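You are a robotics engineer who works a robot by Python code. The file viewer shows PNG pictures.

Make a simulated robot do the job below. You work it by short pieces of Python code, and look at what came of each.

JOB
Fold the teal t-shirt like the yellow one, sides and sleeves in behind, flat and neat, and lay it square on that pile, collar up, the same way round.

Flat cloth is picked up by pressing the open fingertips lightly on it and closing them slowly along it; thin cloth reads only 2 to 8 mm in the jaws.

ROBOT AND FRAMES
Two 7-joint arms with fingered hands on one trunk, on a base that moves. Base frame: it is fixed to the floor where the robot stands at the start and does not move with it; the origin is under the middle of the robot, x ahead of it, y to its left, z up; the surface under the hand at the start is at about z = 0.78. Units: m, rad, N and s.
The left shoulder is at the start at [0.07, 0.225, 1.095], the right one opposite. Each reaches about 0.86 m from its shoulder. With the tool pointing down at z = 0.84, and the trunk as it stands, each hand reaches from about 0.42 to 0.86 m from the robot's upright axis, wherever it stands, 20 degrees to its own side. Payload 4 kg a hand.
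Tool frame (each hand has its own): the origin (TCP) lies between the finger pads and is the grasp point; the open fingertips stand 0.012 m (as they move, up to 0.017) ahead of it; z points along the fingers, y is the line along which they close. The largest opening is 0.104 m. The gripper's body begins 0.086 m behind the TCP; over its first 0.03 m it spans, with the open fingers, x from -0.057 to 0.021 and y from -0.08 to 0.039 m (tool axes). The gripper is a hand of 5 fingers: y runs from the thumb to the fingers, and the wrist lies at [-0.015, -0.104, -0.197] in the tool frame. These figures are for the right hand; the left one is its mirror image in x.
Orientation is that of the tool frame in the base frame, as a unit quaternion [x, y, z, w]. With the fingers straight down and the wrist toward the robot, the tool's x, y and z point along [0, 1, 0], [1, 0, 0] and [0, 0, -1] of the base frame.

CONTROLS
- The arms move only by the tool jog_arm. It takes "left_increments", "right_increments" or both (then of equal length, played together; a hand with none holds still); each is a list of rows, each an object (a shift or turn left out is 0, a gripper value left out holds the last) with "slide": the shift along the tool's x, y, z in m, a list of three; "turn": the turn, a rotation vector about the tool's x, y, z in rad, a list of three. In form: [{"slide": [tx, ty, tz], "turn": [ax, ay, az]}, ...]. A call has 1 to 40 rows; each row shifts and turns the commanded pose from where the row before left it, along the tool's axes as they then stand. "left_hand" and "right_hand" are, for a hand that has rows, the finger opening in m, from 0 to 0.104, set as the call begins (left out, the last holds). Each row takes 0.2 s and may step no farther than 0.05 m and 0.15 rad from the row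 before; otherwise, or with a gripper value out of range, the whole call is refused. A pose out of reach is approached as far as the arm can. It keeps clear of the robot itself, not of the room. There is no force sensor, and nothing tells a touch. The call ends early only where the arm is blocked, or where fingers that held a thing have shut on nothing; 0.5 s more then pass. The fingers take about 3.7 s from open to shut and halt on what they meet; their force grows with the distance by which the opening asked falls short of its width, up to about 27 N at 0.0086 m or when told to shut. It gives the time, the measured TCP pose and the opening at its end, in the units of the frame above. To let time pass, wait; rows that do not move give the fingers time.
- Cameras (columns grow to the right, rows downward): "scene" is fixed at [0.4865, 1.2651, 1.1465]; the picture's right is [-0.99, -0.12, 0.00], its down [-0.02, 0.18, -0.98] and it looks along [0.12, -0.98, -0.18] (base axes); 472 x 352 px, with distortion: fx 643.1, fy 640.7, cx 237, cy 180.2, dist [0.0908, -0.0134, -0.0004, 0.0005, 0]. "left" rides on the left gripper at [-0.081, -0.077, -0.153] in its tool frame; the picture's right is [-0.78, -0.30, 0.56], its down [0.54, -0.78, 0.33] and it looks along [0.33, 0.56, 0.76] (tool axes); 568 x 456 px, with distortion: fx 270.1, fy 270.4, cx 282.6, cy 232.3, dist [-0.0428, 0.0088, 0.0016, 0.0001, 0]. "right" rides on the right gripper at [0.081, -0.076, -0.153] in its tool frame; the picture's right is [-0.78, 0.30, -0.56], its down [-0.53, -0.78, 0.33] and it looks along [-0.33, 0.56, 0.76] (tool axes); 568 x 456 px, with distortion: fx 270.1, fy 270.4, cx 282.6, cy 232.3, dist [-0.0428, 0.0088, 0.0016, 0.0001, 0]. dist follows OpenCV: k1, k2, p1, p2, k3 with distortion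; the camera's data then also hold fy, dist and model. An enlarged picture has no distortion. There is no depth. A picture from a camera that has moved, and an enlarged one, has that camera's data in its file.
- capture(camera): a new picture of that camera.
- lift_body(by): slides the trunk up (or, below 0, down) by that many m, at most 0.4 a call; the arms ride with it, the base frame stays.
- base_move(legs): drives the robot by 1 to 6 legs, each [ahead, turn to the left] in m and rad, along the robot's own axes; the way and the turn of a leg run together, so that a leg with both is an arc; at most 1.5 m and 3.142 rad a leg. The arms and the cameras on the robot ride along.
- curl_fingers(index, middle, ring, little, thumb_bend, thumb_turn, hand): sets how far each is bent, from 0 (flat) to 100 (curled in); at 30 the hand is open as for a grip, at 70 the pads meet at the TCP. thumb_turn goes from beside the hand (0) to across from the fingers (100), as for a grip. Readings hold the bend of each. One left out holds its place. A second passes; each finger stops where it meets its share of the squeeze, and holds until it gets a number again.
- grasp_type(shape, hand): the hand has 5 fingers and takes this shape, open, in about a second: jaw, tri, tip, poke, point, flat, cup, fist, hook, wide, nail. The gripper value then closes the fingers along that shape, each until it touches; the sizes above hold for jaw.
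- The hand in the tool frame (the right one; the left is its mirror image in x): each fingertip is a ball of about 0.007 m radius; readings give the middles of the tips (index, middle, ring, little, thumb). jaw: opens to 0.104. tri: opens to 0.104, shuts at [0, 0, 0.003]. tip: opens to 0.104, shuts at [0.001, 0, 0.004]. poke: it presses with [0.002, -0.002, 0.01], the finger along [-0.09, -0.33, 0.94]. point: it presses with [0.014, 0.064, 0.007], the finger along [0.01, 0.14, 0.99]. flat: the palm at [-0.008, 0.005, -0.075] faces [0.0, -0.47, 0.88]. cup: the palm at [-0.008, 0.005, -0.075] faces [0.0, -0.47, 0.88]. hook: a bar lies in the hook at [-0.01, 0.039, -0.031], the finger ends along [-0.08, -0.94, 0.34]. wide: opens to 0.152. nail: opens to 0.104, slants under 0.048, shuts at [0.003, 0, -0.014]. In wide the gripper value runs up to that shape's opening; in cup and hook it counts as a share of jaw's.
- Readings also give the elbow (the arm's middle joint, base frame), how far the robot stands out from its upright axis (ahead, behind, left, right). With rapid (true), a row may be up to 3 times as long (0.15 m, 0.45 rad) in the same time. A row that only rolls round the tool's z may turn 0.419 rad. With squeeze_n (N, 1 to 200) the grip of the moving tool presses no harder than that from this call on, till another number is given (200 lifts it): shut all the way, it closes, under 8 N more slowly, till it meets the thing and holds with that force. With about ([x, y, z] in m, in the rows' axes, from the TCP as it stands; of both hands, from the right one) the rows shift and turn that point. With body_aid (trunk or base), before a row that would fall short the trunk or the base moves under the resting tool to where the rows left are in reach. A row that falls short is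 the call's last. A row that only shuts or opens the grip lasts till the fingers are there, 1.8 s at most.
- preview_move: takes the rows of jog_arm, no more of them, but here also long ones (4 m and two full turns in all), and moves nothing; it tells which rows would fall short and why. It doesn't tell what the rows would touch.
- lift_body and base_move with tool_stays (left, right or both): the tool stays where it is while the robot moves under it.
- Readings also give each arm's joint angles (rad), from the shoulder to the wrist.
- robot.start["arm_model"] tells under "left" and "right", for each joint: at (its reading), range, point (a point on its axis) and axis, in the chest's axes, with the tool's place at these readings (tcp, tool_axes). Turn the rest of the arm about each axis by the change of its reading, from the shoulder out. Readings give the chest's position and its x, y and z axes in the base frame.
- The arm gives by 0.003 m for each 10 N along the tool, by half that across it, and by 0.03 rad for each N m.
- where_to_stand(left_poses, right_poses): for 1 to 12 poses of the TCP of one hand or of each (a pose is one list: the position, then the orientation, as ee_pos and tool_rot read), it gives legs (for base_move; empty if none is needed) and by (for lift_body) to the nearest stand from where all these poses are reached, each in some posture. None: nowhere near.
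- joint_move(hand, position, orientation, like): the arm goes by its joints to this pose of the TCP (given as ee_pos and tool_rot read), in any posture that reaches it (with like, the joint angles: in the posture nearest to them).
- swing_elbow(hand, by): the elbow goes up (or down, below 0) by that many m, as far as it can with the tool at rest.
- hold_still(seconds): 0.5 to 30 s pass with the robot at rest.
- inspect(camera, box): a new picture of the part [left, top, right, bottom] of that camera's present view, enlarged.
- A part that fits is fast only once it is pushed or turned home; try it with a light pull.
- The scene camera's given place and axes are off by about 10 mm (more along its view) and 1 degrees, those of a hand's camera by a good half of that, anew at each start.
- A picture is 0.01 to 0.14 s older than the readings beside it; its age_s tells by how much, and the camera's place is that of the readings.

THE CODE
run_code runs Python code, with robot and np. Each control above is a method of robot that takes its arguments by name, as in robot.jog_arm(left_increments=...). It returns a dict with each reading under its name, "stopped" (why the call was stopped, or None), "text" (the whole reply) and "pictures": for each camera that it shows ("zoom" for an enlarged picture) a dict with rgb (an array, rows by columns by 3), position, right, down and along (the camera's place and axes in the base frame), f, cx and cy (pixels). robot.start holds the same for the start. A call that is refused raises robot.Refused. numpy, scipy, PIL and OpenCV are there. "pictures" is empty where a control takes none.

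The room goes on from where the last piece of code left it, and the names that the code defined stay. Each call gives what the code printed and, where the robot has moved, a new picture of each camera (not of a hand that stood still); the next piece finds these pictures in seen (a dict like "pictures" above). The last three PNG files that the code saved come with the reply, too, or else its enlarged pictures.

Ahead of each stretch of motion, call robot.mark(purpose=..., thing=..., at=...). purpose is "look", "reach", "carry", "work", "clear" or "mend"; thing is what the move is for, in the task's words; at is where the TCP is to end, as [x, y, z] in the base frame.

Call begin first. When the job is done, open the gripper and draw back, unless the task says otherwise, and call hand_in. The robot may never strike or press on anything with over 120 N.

Request:
begin()

```text
The code runs in /workdir/runs/start0.
t: 0.0
left_ee_pos: [0.4847, 0.3953, 1.0643]
left_tool_rot: [0.707, 0.707, 0.0, 0.0]
left_width: 0.1035
left_shape: jaw
left_bend: [30.0, 30.0, 30.0, 30.0, 30.0, 97.0]
left_fingertips: [[-0.0067, 0.0575, 0.003], [0.0112, 0.0591, 0.0035], [0.0282, 0.0605, 0.0002], [0.0427, 0.057, -0.0183], [-0.0001, -0.0595, 0.0025]]
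left_joint angles: [0.988, 1.119, -0.222, 1.93, 1.215, -1.852, 0.436]
left_elbow: [0.205, 0.52, 1.03]
right_ee_pos: [0.5352, 0.0185, 1.0642]
right_tool_rot: [0.707, 0.707, -0.001, 0.001]
right_width: 0.1038
right_shape: jaw
right_bend: [30.0, 30.0, 30.0, 30.0, 30.0, 97.0]
right_fingertips: [[0.006, 0.0576, 0.0028], [-0.0106, 0.0589, 0.0039], [-0.0276, 0.059, 0.0003], [-0.0426, 0.0573, -0.0188], [0.0001, -0.0593, 0.002]]
right_joint angles: [1.702, 0.229, -1.206, 1.676, -2.061, 1.829, -1.854]
right_elbow: [0.392, -0.282, 1.145]
trunk travel left (down, up): [-0.59, 0.35]
robot x, y, heading: [0.0011, 0.0011, 0.004]
stands out: [0.61, 0.27, 0.6, 0.35]
chest position: [0.0002, 0.0002, 1.0952]
chest axes: [[1.0, 0.0, -0.0002], [0.0, 1.0, -0.0002], [0.0002, 0.0002, 1.0]]
at 0 s; pictures: scene, right, left
```

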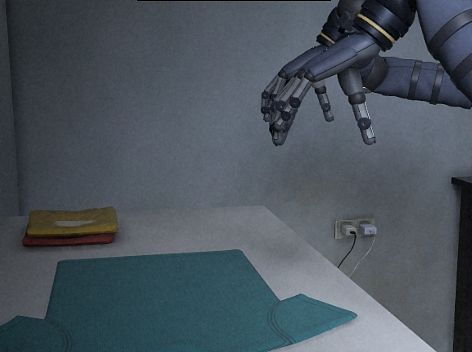

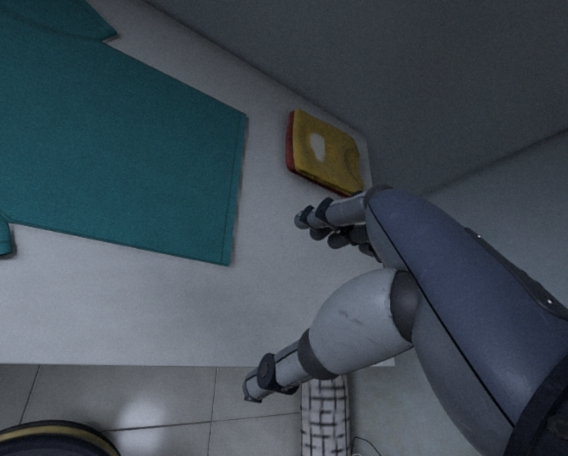

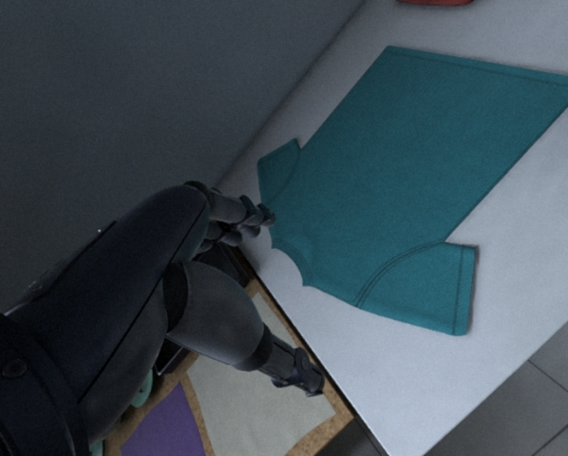

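```python
import numpy as np, cv2
from PIL import Image
print(robot.start.keys())
for k,v in robot.start['pictures'].items():
    print(k,{a:(b if a!='rgb' else b.shape) for a,b in v.items()})
print(robot.start['arm_model'])
z=robot.inspect(camera='scene',box=[0,180,160,280])
z2=robot.inspect(camera='right',box=[260,90,400,220])
z3=robot.inspect(camera='left',box=[230,120,500,350])
print(z.keys())
```

```text
dict_keys(['stopped', 'text', 't', 'left_ee_pos', 'left_tool_rot', 'left_width', 'left_shape', 'left_bend', 'left_fingertips', 'left_joint angles', 'left_elbow', 'right_ee_pos', 'right_tool_rot', 'right_width', 'right_shape', 'right_bend', 'right_fingertips', 'right_joint angles', 'right_elbow', 'trunk travel left (down, up)', 'robot x, y, heading', 'stands out', 'chest position', 'chest axes', 'pictures', 'arm_model'])
scene {'position': array([0.4865, 1.2651, 1.1465]), 'right': array([-0.9923, -0.1241,  0.    ]), 'down': array([-0.0223,  0.1787, -0.9837]), 'along': array([ 0.122 , -0.9761, -0.1801]), 'f': 643.1, 'cx': 237.0, 'cy': 180.2, 'fy': 640.7, 'dist': array([ 0.0908, -0.0134, -0.0004,  0.0005,  0.    ]), 'model': 'radial', 'age_s': 0.027, 'rgb': (352, 472, 3)}
right {'position': array([0.4594, 0.1002, 1.217 ]), 'right': array([ 0.2955, -0.7751,  0.5585]), 'down': array([-0.7775, -0.5349, -0.3307]), 'along': array([ 0.555 , -0.3365, -0.7607]), 'f': 270.1, 'cx': 282.6, 'cy': 232.3, 'fy': 270.4, 'dist': array([-0.0428,  0.0088,  0.0016,  0.0001,  0.    ]), 'model': 'radial', 'age_s': 0.024, 'rgb': (456, 568, 3)}
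left {'position': array([0.4082, 0.3151, 1.2175]), 'right': array([-0.2967, -0.7765, -0.5558]), 'down': array([-0.7762,  0.5352, -0.3332]), 'along': array([ 0.5563,  0.3325, -0.7616]), 'f': 270.1, 'cx': 282.6, 'cy': 232.3, 'fy': 270.4, 'dist': array([-0.0428,  0.0088,  0.0016,  0.0001,  0.    ]), 'model': 'radial', 'age_s': 0.025, 'rgb': (456, 568, 3)}
{'left': {'at': [0.98855, 1.11841, -0.22148, 1.93033, 1.21405, -1.85179, 0.43598], 'range': [[-1.15192, 2.96706], [-0.40143, 2.56563], [-2.56563, 2.56563], [0.03491, 2.51327], [-2.86234, 2.86234], [-2.00713, 2.00713], [-3.00197, 3.00197]], 'point': [[0.0698, 0.1548, 0.0001], [0.0698, 0.2248, 0.0001], [0.106, 0.3139, -0.0237], [0.2043, 0.5197, -0.065], [0.2685, 0.4955, 0.0094], [0.3798, 0.4099, 0.1666], [0.4129, 0.4099, 0.1227]], 'axis': [[0.0, -1.0, -0.0002], [0.5497, -0.0001, 0.8353], [-0.3651, -0.8995, 0.2401], [0.6122, -0.4263, -0.6659], [-0.528, 0.4065, -0.7457], [-0.3377, -0.9061, -0.2548], [-0.6022, -0.0001, 0.7983]], 'slides': [False, False, False, False, False, False, False], 'tcp': [0.4843, 0.3949, -0.0306], 'tool_axes': [[0.0006, 1.0, 0.0006], [1.0, -0.0006, 0.0005], [0.0005, 0.0006, -1.0]]}, 'right': {'at': [1.70205, 0.22916, -1.20655, 1.67552, -2.06071, 1.82928, -1.85319], 'range': [[-1.15192, 2.96706], [-0.40143, 2.56563], [-2.56563, 2.56563], [0.03491, 2.51327], [-2.86234, 2.86234], [-2.00713, 2.00713], [-3.00197, 3.00197]], 'point': [[0.0698, -0.1552, 0.0001], [0.0698, -0.2252, 0.0], [0.1654, -0.2477, 0.0127], [0.3917, -0.282, 0.0498], [0.4174, -0.1925, 0.0894], [0.4304, 0.0033, 0.1665], [0.4635, 0.0033, 0.1226]], 'axis': [[0.0, -1.0, -0.0002], [0.1311, 0.0002, -0.9914], [0.9655, -0.2272, 0.1276], [-0.2027, -0.3471, 0.9157], [0.0619, 0.9286, 0.3658], [-0.7669, 0.2788, -0.578], [0.6017, -0.0009, -0.7988]], 'slides':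 [False, False, False, False, False, False, False], 'tcp': [0.5348, 0.0181, -0.0308], 'tool_axes': [[0.0007, 1.0, -0.0006], [1.0, -0.0007, -0.0002], [-0.0002, -0.0006, -1.0]]}}
dict_keys(['stopped', 'text', '2.99 times; it has an f, cx and cy of its own', 'pictures'])
at 0 s; pictures: 002_zoom.png, 003_zoom.png, 004_zoom.png
```

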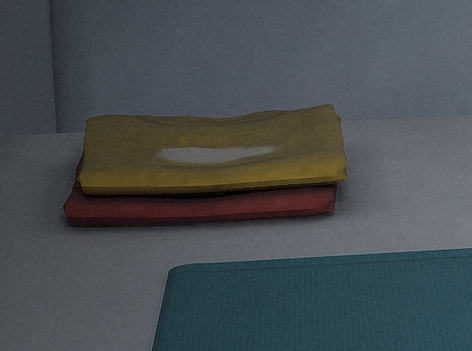

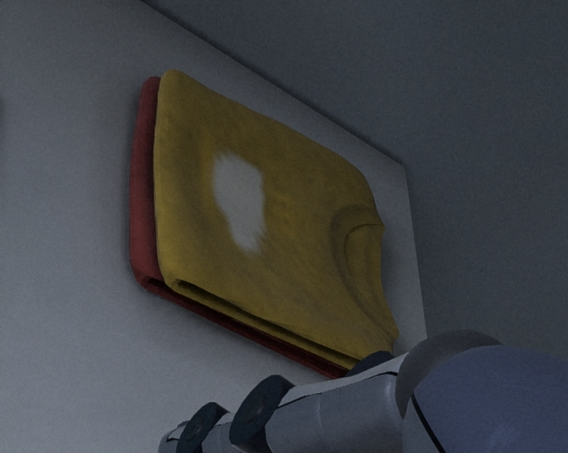

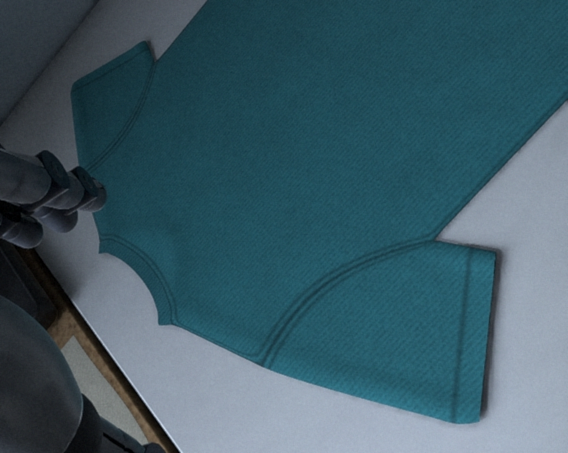

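```python
def camK(p):
    K=np.array([[p['f'],0,p['cx']],[0,p.get('fy',p['f']),p['cy']],[0,0,1.]])
    D=np.array(p.get('dist',np.zeros(5)),float)
    R=np.array([p['right'],p['down'],p['along']],float)
    return K,D,R,np.array(p['position'],float)
def proj(p,P):
    K,D,R,c=camK(p); P=np.asarray(P,float); sh=P.shape[:-1]
    q=(P.reshape(-1,3)-c)@R.T
    x=q[:,0]/q[:,2]; y=q[:,1]/q[:,2]; r2=x*x+y*y
    k=1+D[0]*r2+D[1]*r2**2+D[4]*r2**3
    xd=x*k+2*D[2]*x*y+D[3]*(r2+2*x*x); yd=y*k+D[2]*(r2+2*y*y)+2*D[3]*x*y
    u=K[0,0]*xd+K[0,2]; v=K[1,1]*yd+K[1,2]
    bad=(q[:,2]<0.01)|(r2>3)
    u[bad]=-1e4; v[bad]=-1e4
    return np.stack([u,v],-1).reshape(*sh,2)
def ray(p,uv):
    K,D,R,c=camK(p)
    n=cv2.undistortPoints(np.array(uv,float).reshape(-1,1,2),K,D).reshape(-1,2)
    d=np.c_[n,np.ones(len(n))]@R
    return c,d/np.linalg.norm(d,axis=1,keepdims=True)
def hit(p,uv,z=0.78):
    c,d=ray(p,uv); t=(z-c[2])/d[:,2]
    return c+d*t[:,None]
def tri(obs):
    A=np.zeros((3,3));b=np.zeros(3);L=[]
    for p,uv in obs:
        c,d=ray(p,[uv]); d=d[0]; M=np.eye(3)-np.outer(d,d); A+=M;b+=M@c;L.append((M,c))
    X=np.linalg.solve(A,b)
    return X,[round(float(np.linalg.norm(M@(X-c))),4) for M,c in L]
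def top(p,z=0.78,xr=(0.25,1.15),yr=(-0.65,0.8),s=800,gain=1.6,grid=True):
    # picture up = +x, left = +y
    xs=xr[1]-np.arange(int((xr[1]-xr[0])*s))/s; ys=yr[1]-np.arange(int((yr[1]-yr[0])*s))/s
    X,Y=np.meshgrid(xs,ys,indexing='ij')
    uv=proj(p,np.stack([X,Y,np.full_like(X,z)],-1)).astype(np.float32)
    im=cv2.remap(np.ascontiguousarray(p['rgb']),uv[...,0],uv[...,1],cv2.INTER_CUBIC)
    im=np.clip(im.astype(float)*gain,0,255).astype(np.uint8)
    if grid:
        g=im.copy()
        for x in np.arange(np.ceil(xr[0]*10),xr[1]*10+.01)/10:
            r=int(round((xr[1]-x)*s)); cv2.line(g,(0,r),(im.shape[1],r),(255,255,0),1); cv2.putText(im,'%.1f'%x,(2,r-2),0,0.45,(255,255,0),1)
        for y in np.arange(np.ceil(yr[0]*10),yr[1]*10+.01)/10:
            c=int(round((yr[1]-y)*s)); cv2.line(g,(c,0),(c,im.shape[0]),(255,255,0),1); cv2.putText(im,'%.1f'%y,(c+2,12),0,0.45,(255,255,0),1)
        im=cv2.addWeighted(im,0.75,g,0.25,0)
    return im
def save(im,n): Image.fromarray(im).save(n)
P0=robot.start['pictures']
for k in P0: save(top(P0[k]),'top_%s.png'%k)
```

```text
at 0 s; pictures: top_scene.png, top_right.png, top_left.png
```

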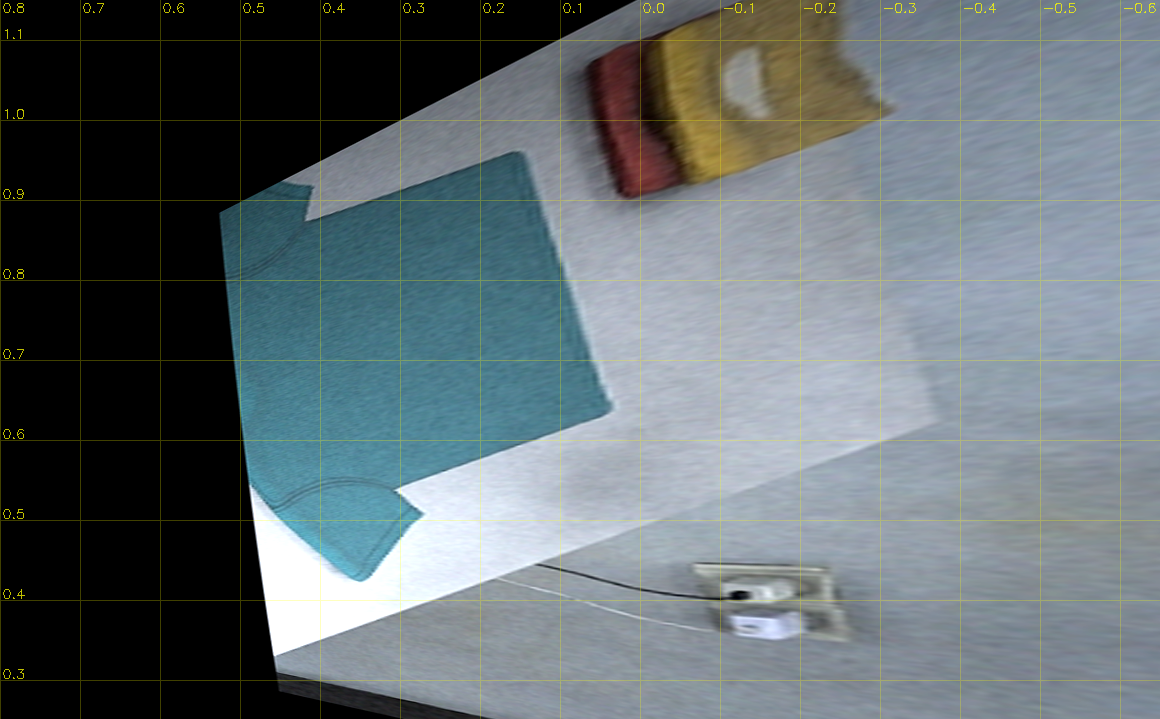

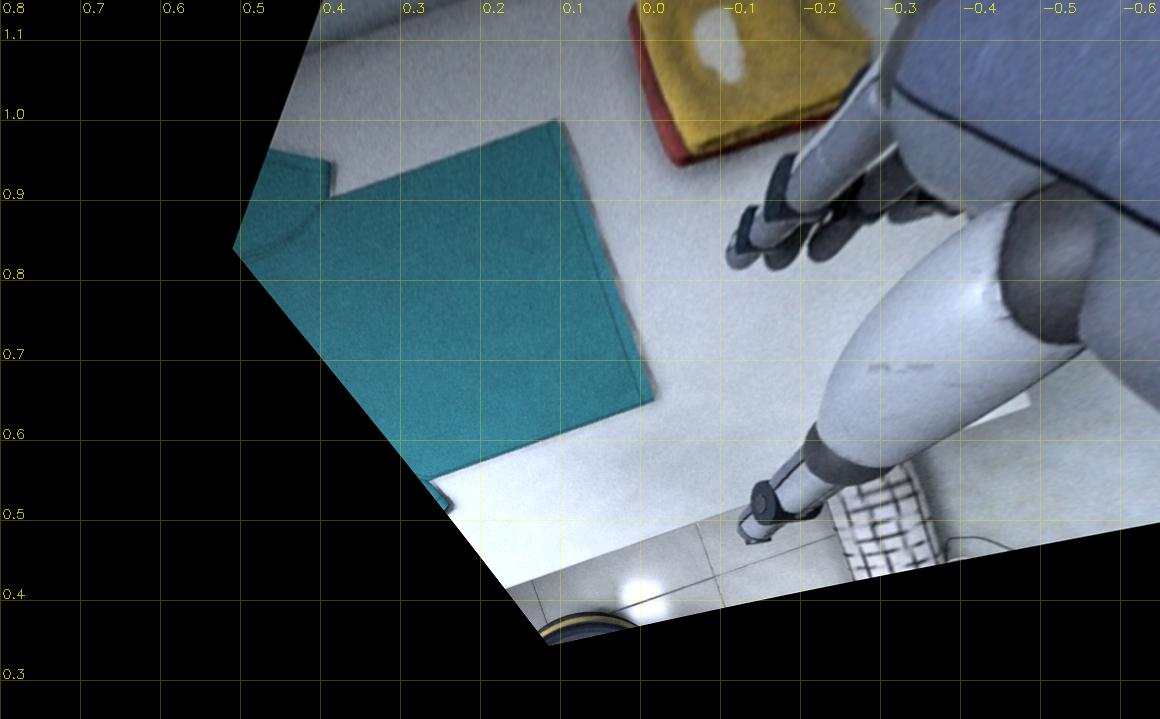

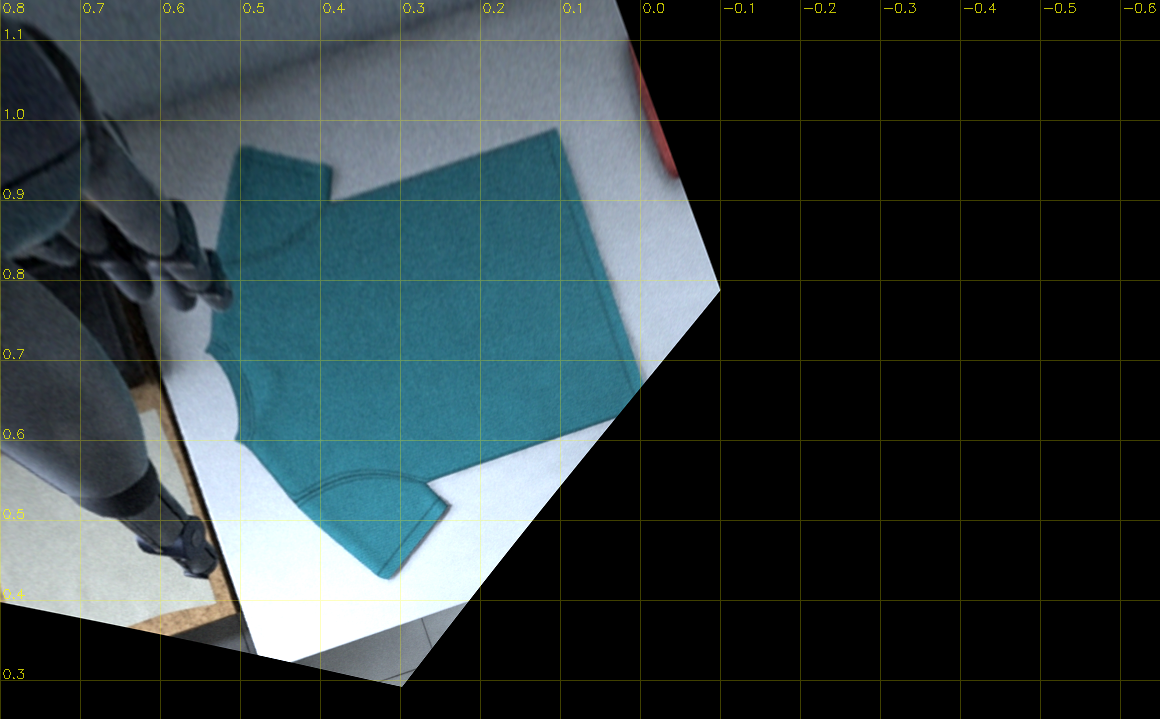

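```python
def zoom(cam,box):
    r=robot.inspect(camera=cam,box=box); return r['pictures']['zoom']
def bright(p,g=2.0,k=1):
    im=np.clip(p['rgb'].astype(float)*g,0,255).astype(np.uint8)
    if k!=1: im=cv2.resize(im,None,fx=k,fy=k,interpolation=cv2.INTER_CUBIC)
    return im
Zp=zoom('right',[275,100,385,205])
Zs=zoom('scene',[15,195,125,260])
Zc=zoom('left',[245,215,345,315])
print({a:(b if a!='rgb' else b.shape) for a,b in Zp.items()})
save(bright(Zp,2.2,2),'a.png');save(bright(Zs,2.4,2),'b.png');save(bright(Zc,2,2),'c.png')
```

```text
{'position': array([0.4594, 0.1002, 1.217 ]), 'right': array([ 0.2955, -0.7751,  0.5585]), 'down': array([-0.7775, -0.5349, -0.3307]), 'along': array([ 0.555 , -0.3365, -0.7607]), 'f': 1139.4, 'cx': 80.4, 'cy': 568.1, 'age_s': 0.024, 'rgb': (453, 568, 3)}
at 0 s; pictures: a.png, b.png, c.png
```

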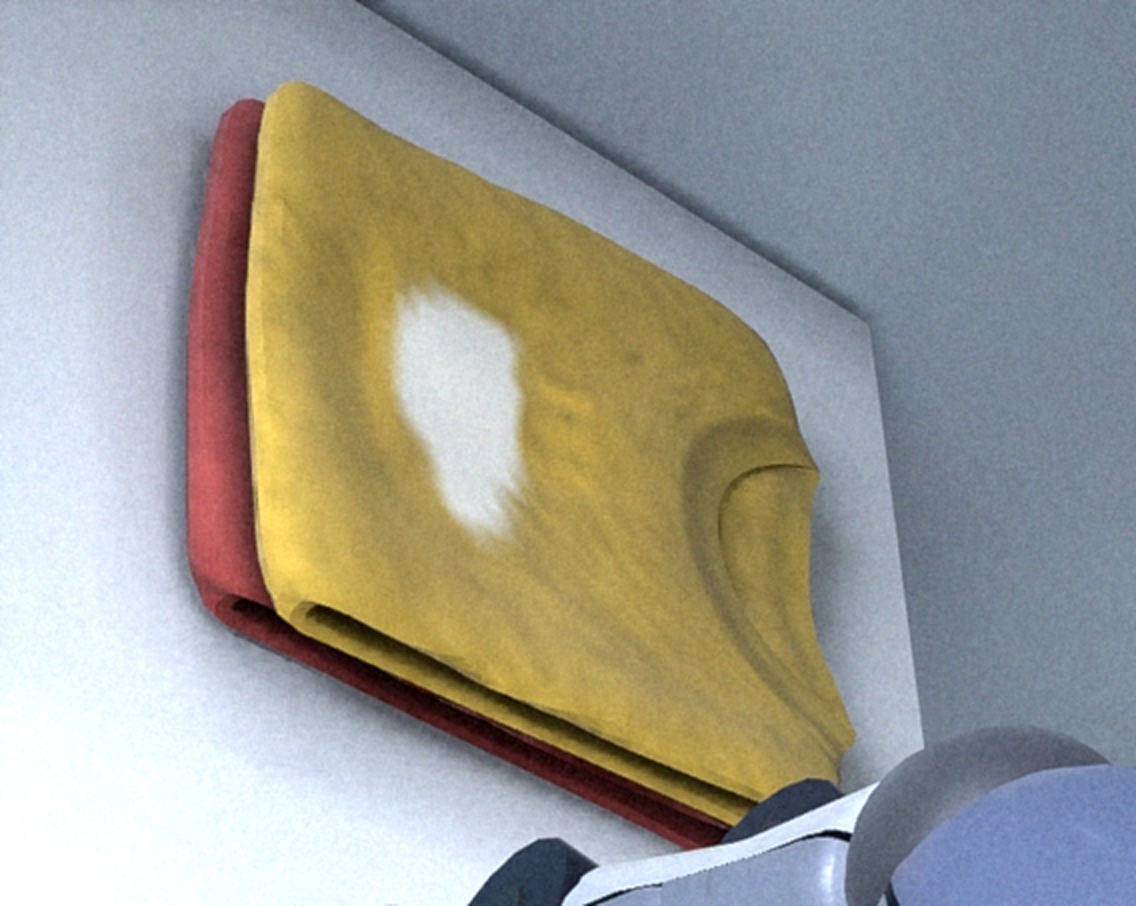

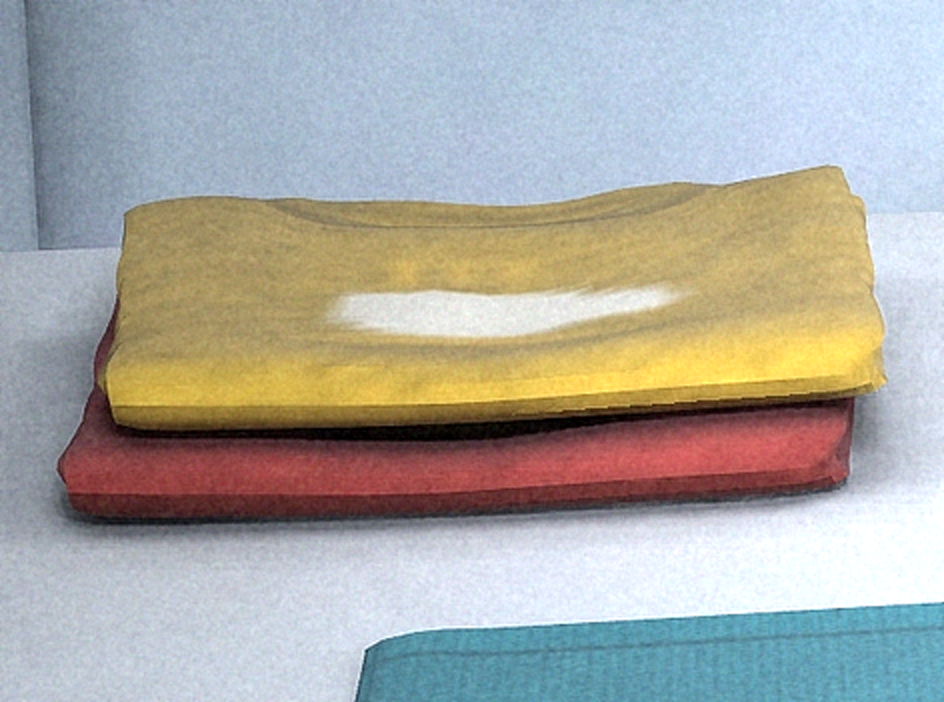

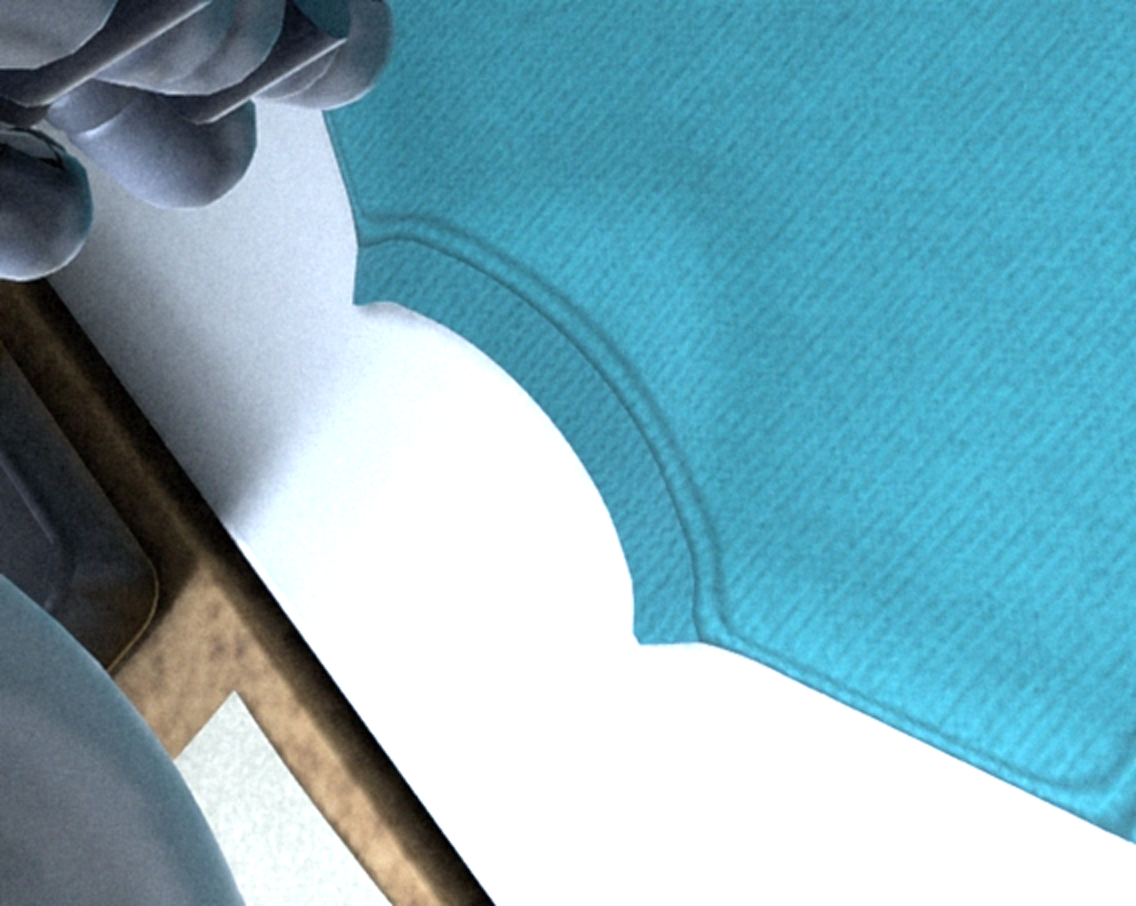

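```python
def tealmask(rgb):
    f=cv2.GaussianBlur(rgb.astype(np.float32),(0,0),0.7)
    m=((f[...,1]-f[...,0])/(f[...,1]+8)>0.3)
    return m.astype(np.uint8)
def corners(p,eps=1.5):
    m=tealmask(p['rgb'])
    cs,_=cv2.findContours(m,cv2.RETR_EXTERNAL,cv2.CHAIN_APPROX_NONE)
    c=max(cs,key=cv2.contourArea)
    return cv2.approxPolyDP(c,eps,True).reshape(-1,2)
for k in P0:
    c=corners(P0[k]); h=hit(P0[k],c)
    print(k); 
    for a,b in zip(c,h): print('  ',a,b[:2].round(3))
```

```text
scene
   [355 314] [0.426 0.348]
   [303 295] [0.504 0.279]
   [279 302] [0.54  0.315]
   [241 253] [0.629 0.063]
   [235 250] [0.643 0.045]
   [ 97 260] [0.892 0.14 ]
   [ 70 260] [0.942 0.145]
   [ 60 262] [0.956 0.159]
   [ 58 265] [0.952 0.177]
   [ 46 318] [0.871 0.416]
   [ 39 320] [0.878 0.424]
   [ 18 316] [0.915 0.413]
   [  0 326] [0.923 0.45 ]
   [  0 351] [0.885 0.525]
   [266 351] [0.546 0.488]
   [312 336] [0.488 0.434]
   [351 319] [0.433 0.367]
right
   [0 0] [0.84  0.509]
   [  0 255] [0.512 0.245]
   [ 11 251] [0.521 0.239]
   [  7 223] [0.548 0.265]
   [ 17 222] [0.554 0.258]
   [227 265] [ 0.65  -0.015]
   [245 121] [0.981 0.097]
   [244 114] [0.998 0.108]
   [101  41] [0.903 0.389]
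   [115  32] [0.946 0.391]
   [85  0] [0.965 0.464]
left
   [388  46] [0.986 0.106]
   [301 149] [0.896 0.386]
   [298 147] [0.908 0.39 ]
   [296 140] [0.932 0.386]
   [293 139] [0.942 0.391]
   [258 161] [0.963 0.499]
   [262 200] [0.841 0.526]
   [259 206] [0.831 0.539]
   [265 216] [0.794 0.533]
   [269 217] [0.785 0.524]
   [269 210] [0.802 0.518]
   [273 213] [0.787 0.511]
   [275 219] [0.77  0.512]
   [270 227] [0.759 0.53 ]
   [273 240] [0.725 0.534]
   [272 246] [0.714 0.541]
   [281 249] [0.695 0.523]
   [293 259] [0.659 0.506]
   [302 274] [0.621 0.499]
   [303 284] [0.603 0.505]
   [315 286] [0.587 0.484]
   [362 309] [0.514 0.425]
   [450 334] [0.434 0.332]
   [464 334] [0.427 0.317]
   [468 317] [0.443 0.301]
   [474 248] [0.518 0.242]
   [446 243] [0.543 0.267]
   [444 240] [0.548 0.266]
   [567 106] [0.629 0.031]
   [567  76] [ 0.67  -0.003]
at 0 s; pictures: none, as the robot has not moved
```

```python
TH=np.radians(19.4)
EA=np.array([np.cos(TH),np.sin(TH),0]); EB=np.array([-np.sin(TH),np.cos(TH),0]); EZ=np.array([0,0,1.])
RT=np.array([EA,EB,EZ]).T   # table -> base
def W(a,b=None,z=None):
    v=np.array(a,float) if b is None else np.array([a,b,z],float)
    return v@RT.T
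def T(p): return np.asarray(p,float)@RT
def topT(p,z=0.78,ar=(0.35,1.25),br=(-0.75,0.45),s=900,gain=1.7,grid=True,step=0.1):
    xs=ar[1]-np.arange(int((ar[1]-ar[0])*s))/s; ys=br[1]-np.arange(int((br[1]-br[0])*s))/s
    X,Y=np.meshgrid(xs,ys,indexing='ij')
    uv=proj(p,np.stack([X,Y,np.full_like(X,z)],-1)@RT.T).astype(np.float32)
    im=cv2.remap(np.ascontiguousarray(p['rgb']),uv[...,0],uv[...,1],cv2.INTER_CUBIC)
    im=np.clip(im.astype(float)*gain,0,255).astype(np.uint8)
    if grid:
        g=im.copy()
        for x in np.arange(np.ceil(ar[0]/step),ar[1]/step+.01)*step:
            r=int(round((ar[1]-x)*s)); cv2.line(g,(0,r),(im.shape[1],r),(255,0,255),1)
        for y in np.arange(np.ceil(br[0]/step),br[1]/step+.01)*step:
            c=int(round((br[1]-y)*s)); cv2.line(g,(c,0),(c,im.shape[0]),(255,0,255),1)
        im=cv2.addWeighted(im,0.75,g,0.25,0)
        for x in np.arange(np.ceil(ar[0]/step),ar[1]/step+.01)*step:
            cv2.putText(im,'%.2f'%x,(2,int(round((ar[1]-x)*s))-2),0,0.45,(255,255,0),1)
        for y in np.arange(np.ceil(br[0]/step),br[1]/step+.01)*step:
            cv2.putText(im,'%.2f'%y,(int(round((br[1]-y)*s))+2,12),0,0.45,(255,255,0),1)
    return im
save(topT(P0['right']),'a.png'); save(topT(P0['left']),'b.png')
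save(np.hstack([topT(P0['left'],z=0,ar=(-0.3,1.6),br=(-0.2,1.4),s=350,gain=2.2),topT(P0['right'],z=0,ar=(-0.3,1.6),br=(-2,0.0),s=350,gain=2.2)]),'c.png')
print(robot.start['text'])
```

```text
t: 0.0
left_ee_pos: [0.4847, 0.3953, 1.0643]
left_tool_rot: [0.707, 0.707, 0.0, 0.0]
left_width: 0.1035
left_shape: jaw
left_bend: [30.0, 30.0, 30.0, 30.0, 30.0, 97.0]
left_fingertips: [[-0.0067, 0.0575, 0.003], [0.0112, 0.0591, 0.0035], [0.0282, 0.0605, 0.0002], [0.0427, 0.057, -0.0183], [-0.0001, -0.0595, 0.0025]]
left_joint angles: [0.988, 1.119, -0.222, 1.93, 1.215, -1.852, 0.436]
left_elbow: [0.205, 0.52, 1.03]
right_ee_pos: [0.5352, 0.0185, 1.0642]
right_tool_rot: [0.707, 0.707, -0.001, 0.001]
right_width: 0.1038
right_shape: jaw
right_bend: [30.0, 30.0, 30.0, 30.0, 30.0, 97.0]
right_fingertips: [[0.006, 0.0576, 0.0028], [-0.0106, 0.0589, 0.0039], [-0.0276, 0.059, 0.0003], [-0.0426, 0.0573, -0.0188], [0.0001, -0.0593, 0.002]]
right_joint angles: [1.702, 0.229, -1.206, 1.676, -2.061, 1.829, -1.854]
right_elbow: [0.392, -0.282, 1.145]
trunk travel left (down, up): [-0.59, 0.35]
robot x, y, heading: [0.0011, 0.0011, 0.004]
stands out: [0.61, 0.27, 0.6, 0.35]
chest position: [0.0002, 0.0002, 1.0952]
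chest axes: [[1.0, 0.0, -0.0002], [0.0, 1.0, -0.0002], [0.0002, 0.0002, 1.0]]
at 0 s; pictures: a.png, b.png, c.png
```

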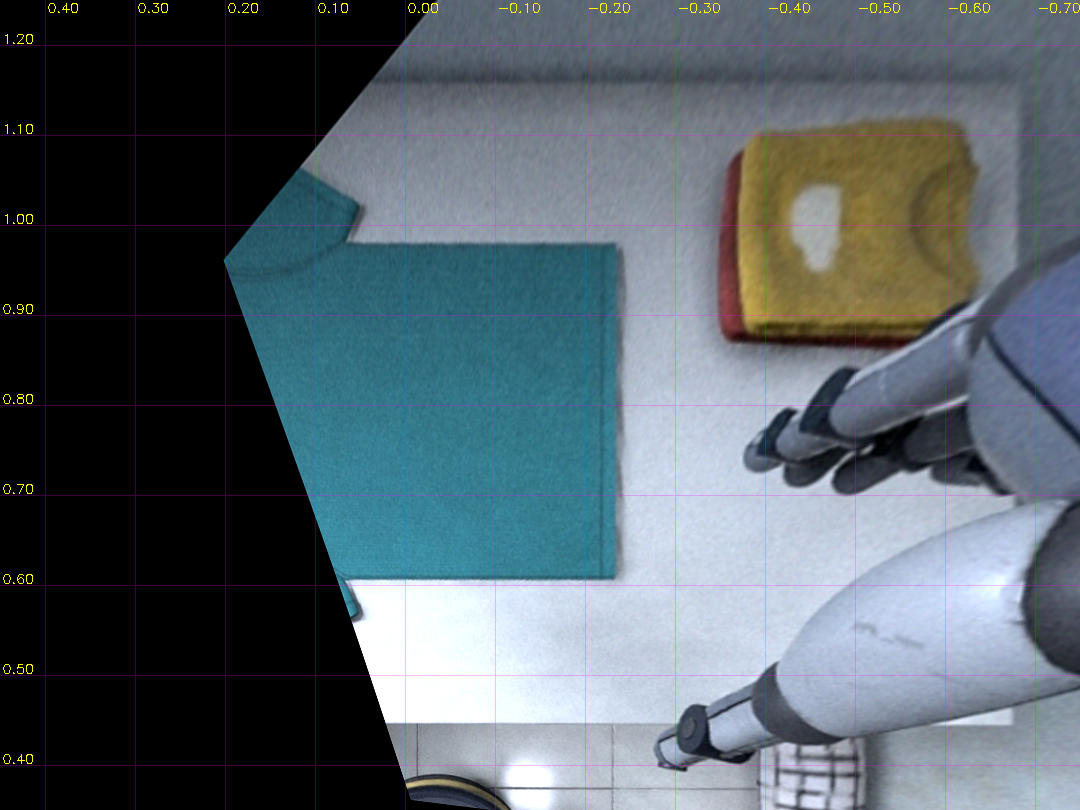

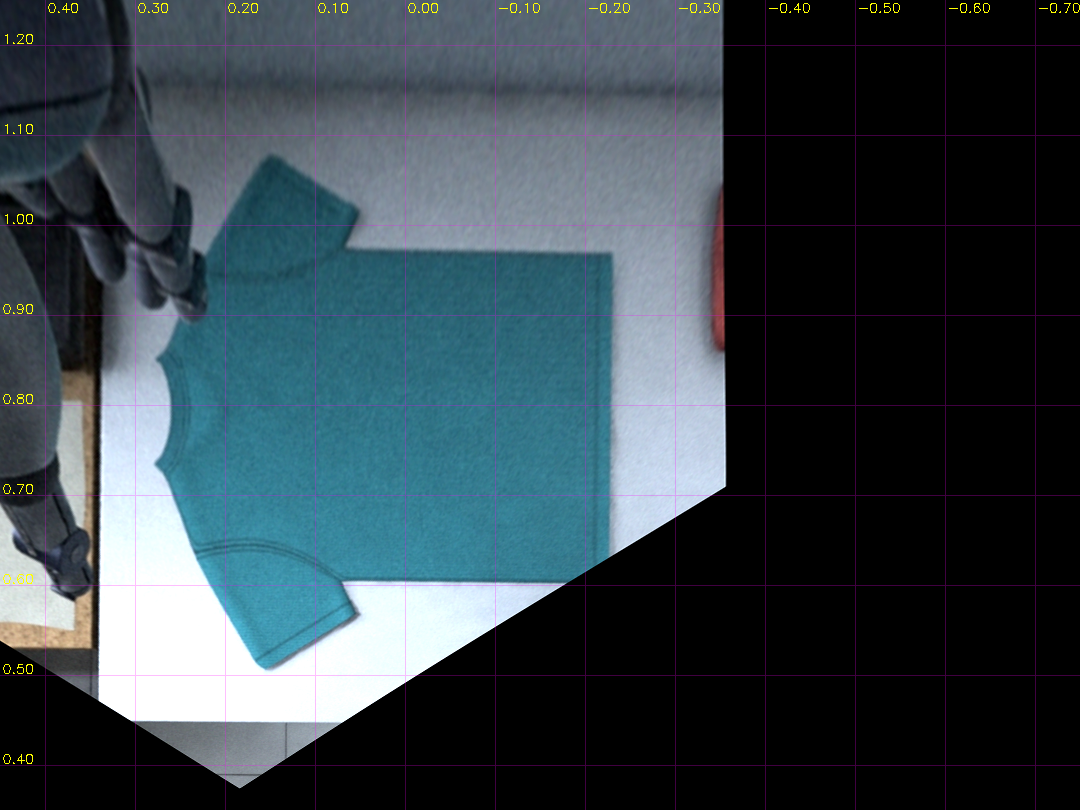

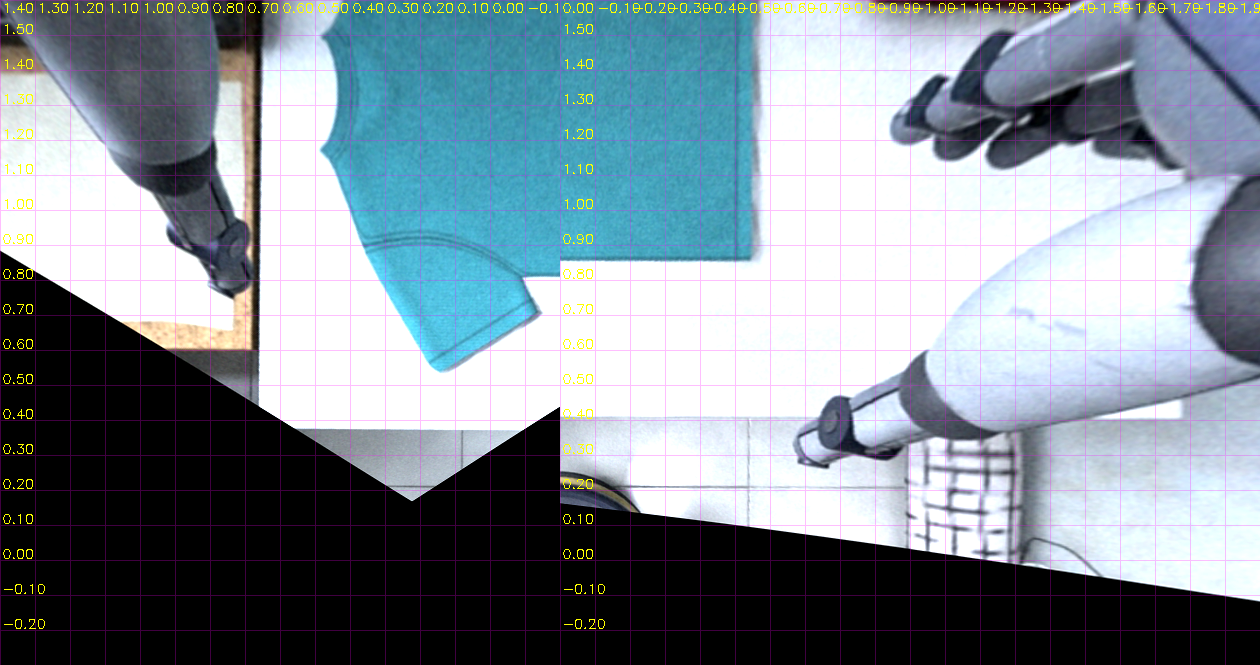

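```python
Zs1=zoom('scene',[220,190,380,340])
Zs2=zoom('scene',[0,200,160,345])
Zs3=zoom('scene',[245,60,405,160])
save(bright(Zs1,1.8,2),'a.png');save(bright(Zs2,2,2),'b.png');save(bright(Zs3,1.8,2),'c.png')
```

```text
at 0 s; pictures: a.png, b.png, c.png
```

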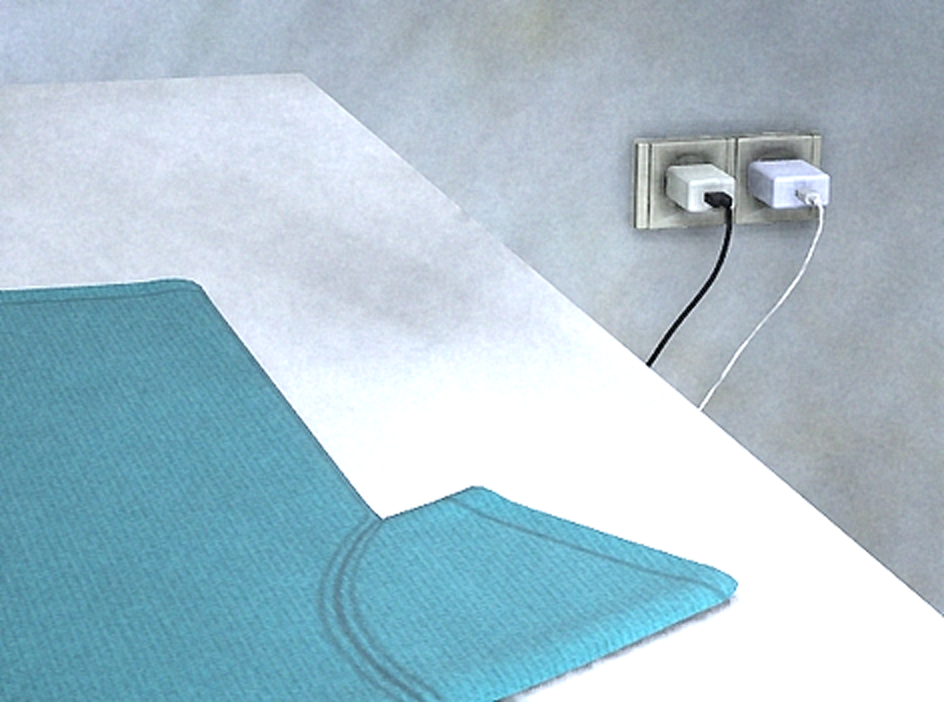

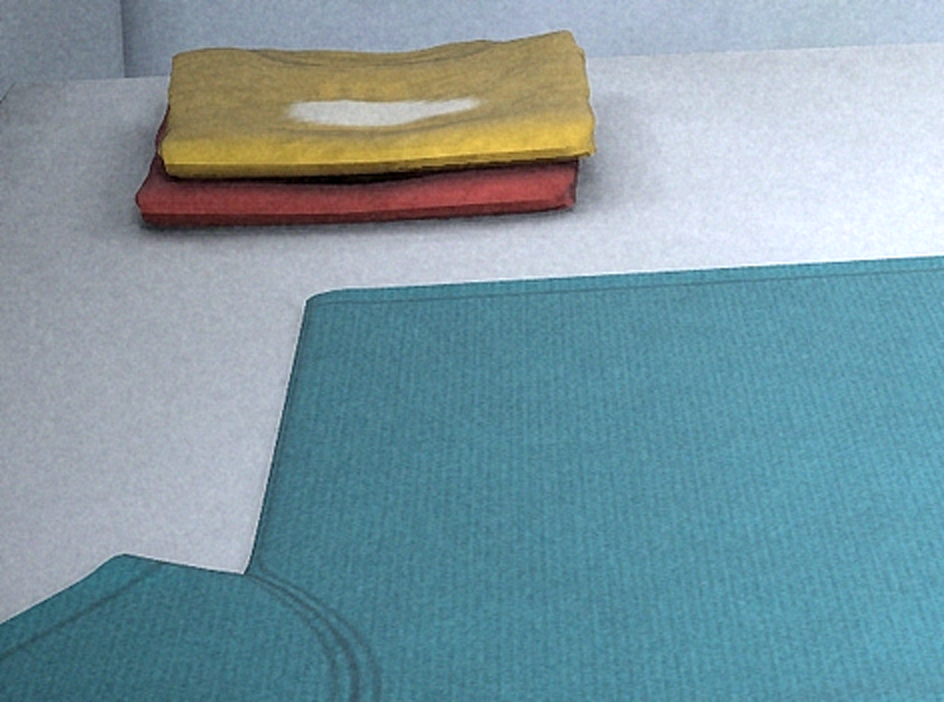

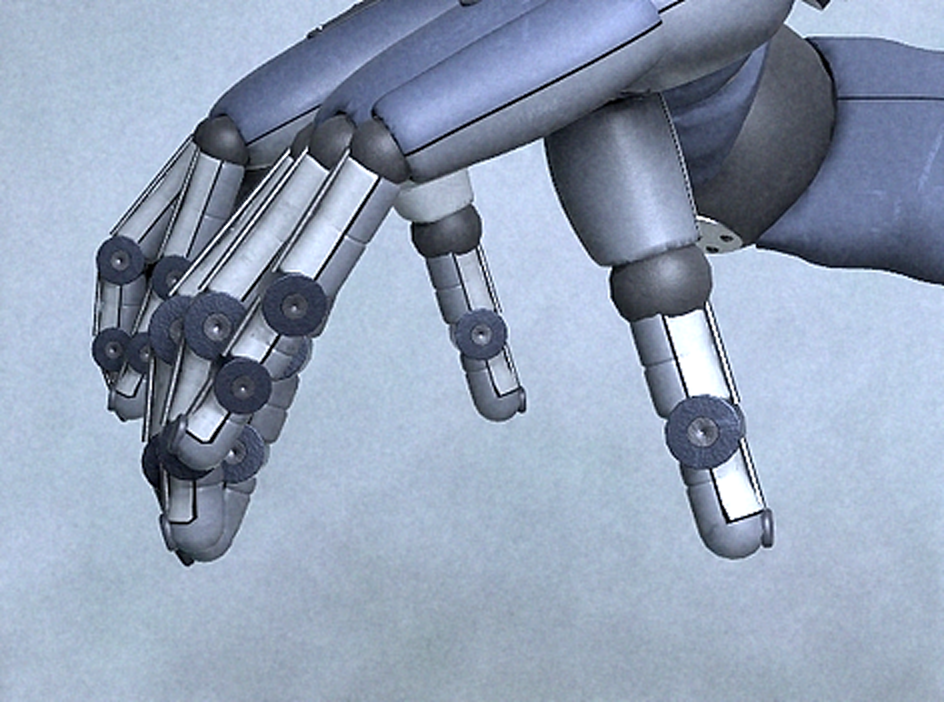

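```python
Zr1=zoom('right',[70,0,270,160])
Zr2=zoom('right',[0,200,410,420])
Zl1=zoom('left',[240,0,490,200])
Zl2=zoom('left',[290,220,500,420])
save(np.vstack([bright(Zr1,2.2,2)[:906],]),'a.png');save(bright(Zr2,1.8,2),'b.png');
a=bright(Zl1,2,1);b=bright(Zl2,1.5,1);print(a.shape,b.shape)
save(cv2.resize(np.hstack([a[:450],b[:450]]),None,fx=1.5,fy=1.5,interpolation=cv2.INTER_CUBIC),'c.png')
for Z in (Zr1,Zr2,Zl1,Zl2,Zs1,Zs2): print(Z['rgb'].shape, corners(Z,2.0).tolist())
```

```text
(453, 568, 3) (453, 568, 3)
(453, 568, 3) [[0, 0], [0, 452], [485, 452], [498, 336], [495, 329], [115, 131], [104, 122], [104, 119], [141, 100], [133, 86], [48, 0]]
(453, 568, 3) [[0, 0], [0, 154], [20, 149], [16, 110], [28, 109], [314, 166], [322, 165], [341, 0]]
(453, 568, 3) [[567, 145], [342, 112], [328, 113], [139, 342], [135, 340], [127, 321], [123, 320], [46, 367], [44, 387], [52, 452], [533, 452], [567, 417]]
(453, 568, 3) [[0, 16], [0, 28], [6, 45], [5, 62], [15, 62], [29, 69], [53, 91], [67, 113], [73, 131], [74, 145], [88, 144], [98, 147], [194, 194], [243, 211], [403, 256], [427, 258], [439, 255], [458, 62], [389, 48], [431, 0], [12, 0], [9, 11]]
(351, 472, 3) [[0, 146], [0, 350], [249, 350], [352, 304], [367, 294], [364, 288], [256, 252], [241, 244], [188, 261], [94, 141]]
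(351, 472, 3) [[471, 128], [172, 145], [159, 148], [155, 151], [157, 155], [152, 162], [154, 170], [150, 170], [152, 181], [147, 184], [143, 201], [146, 204], [140, 217], [138, 238], [133, 247], [133, 258], [130, 261], [125, 286], [116, 288], [65, 278], [56, 279], [32, 296], [0, 312], [0, 350], [471, 350]]
at 0 s; pictures: a.png, b.png, c.png
```

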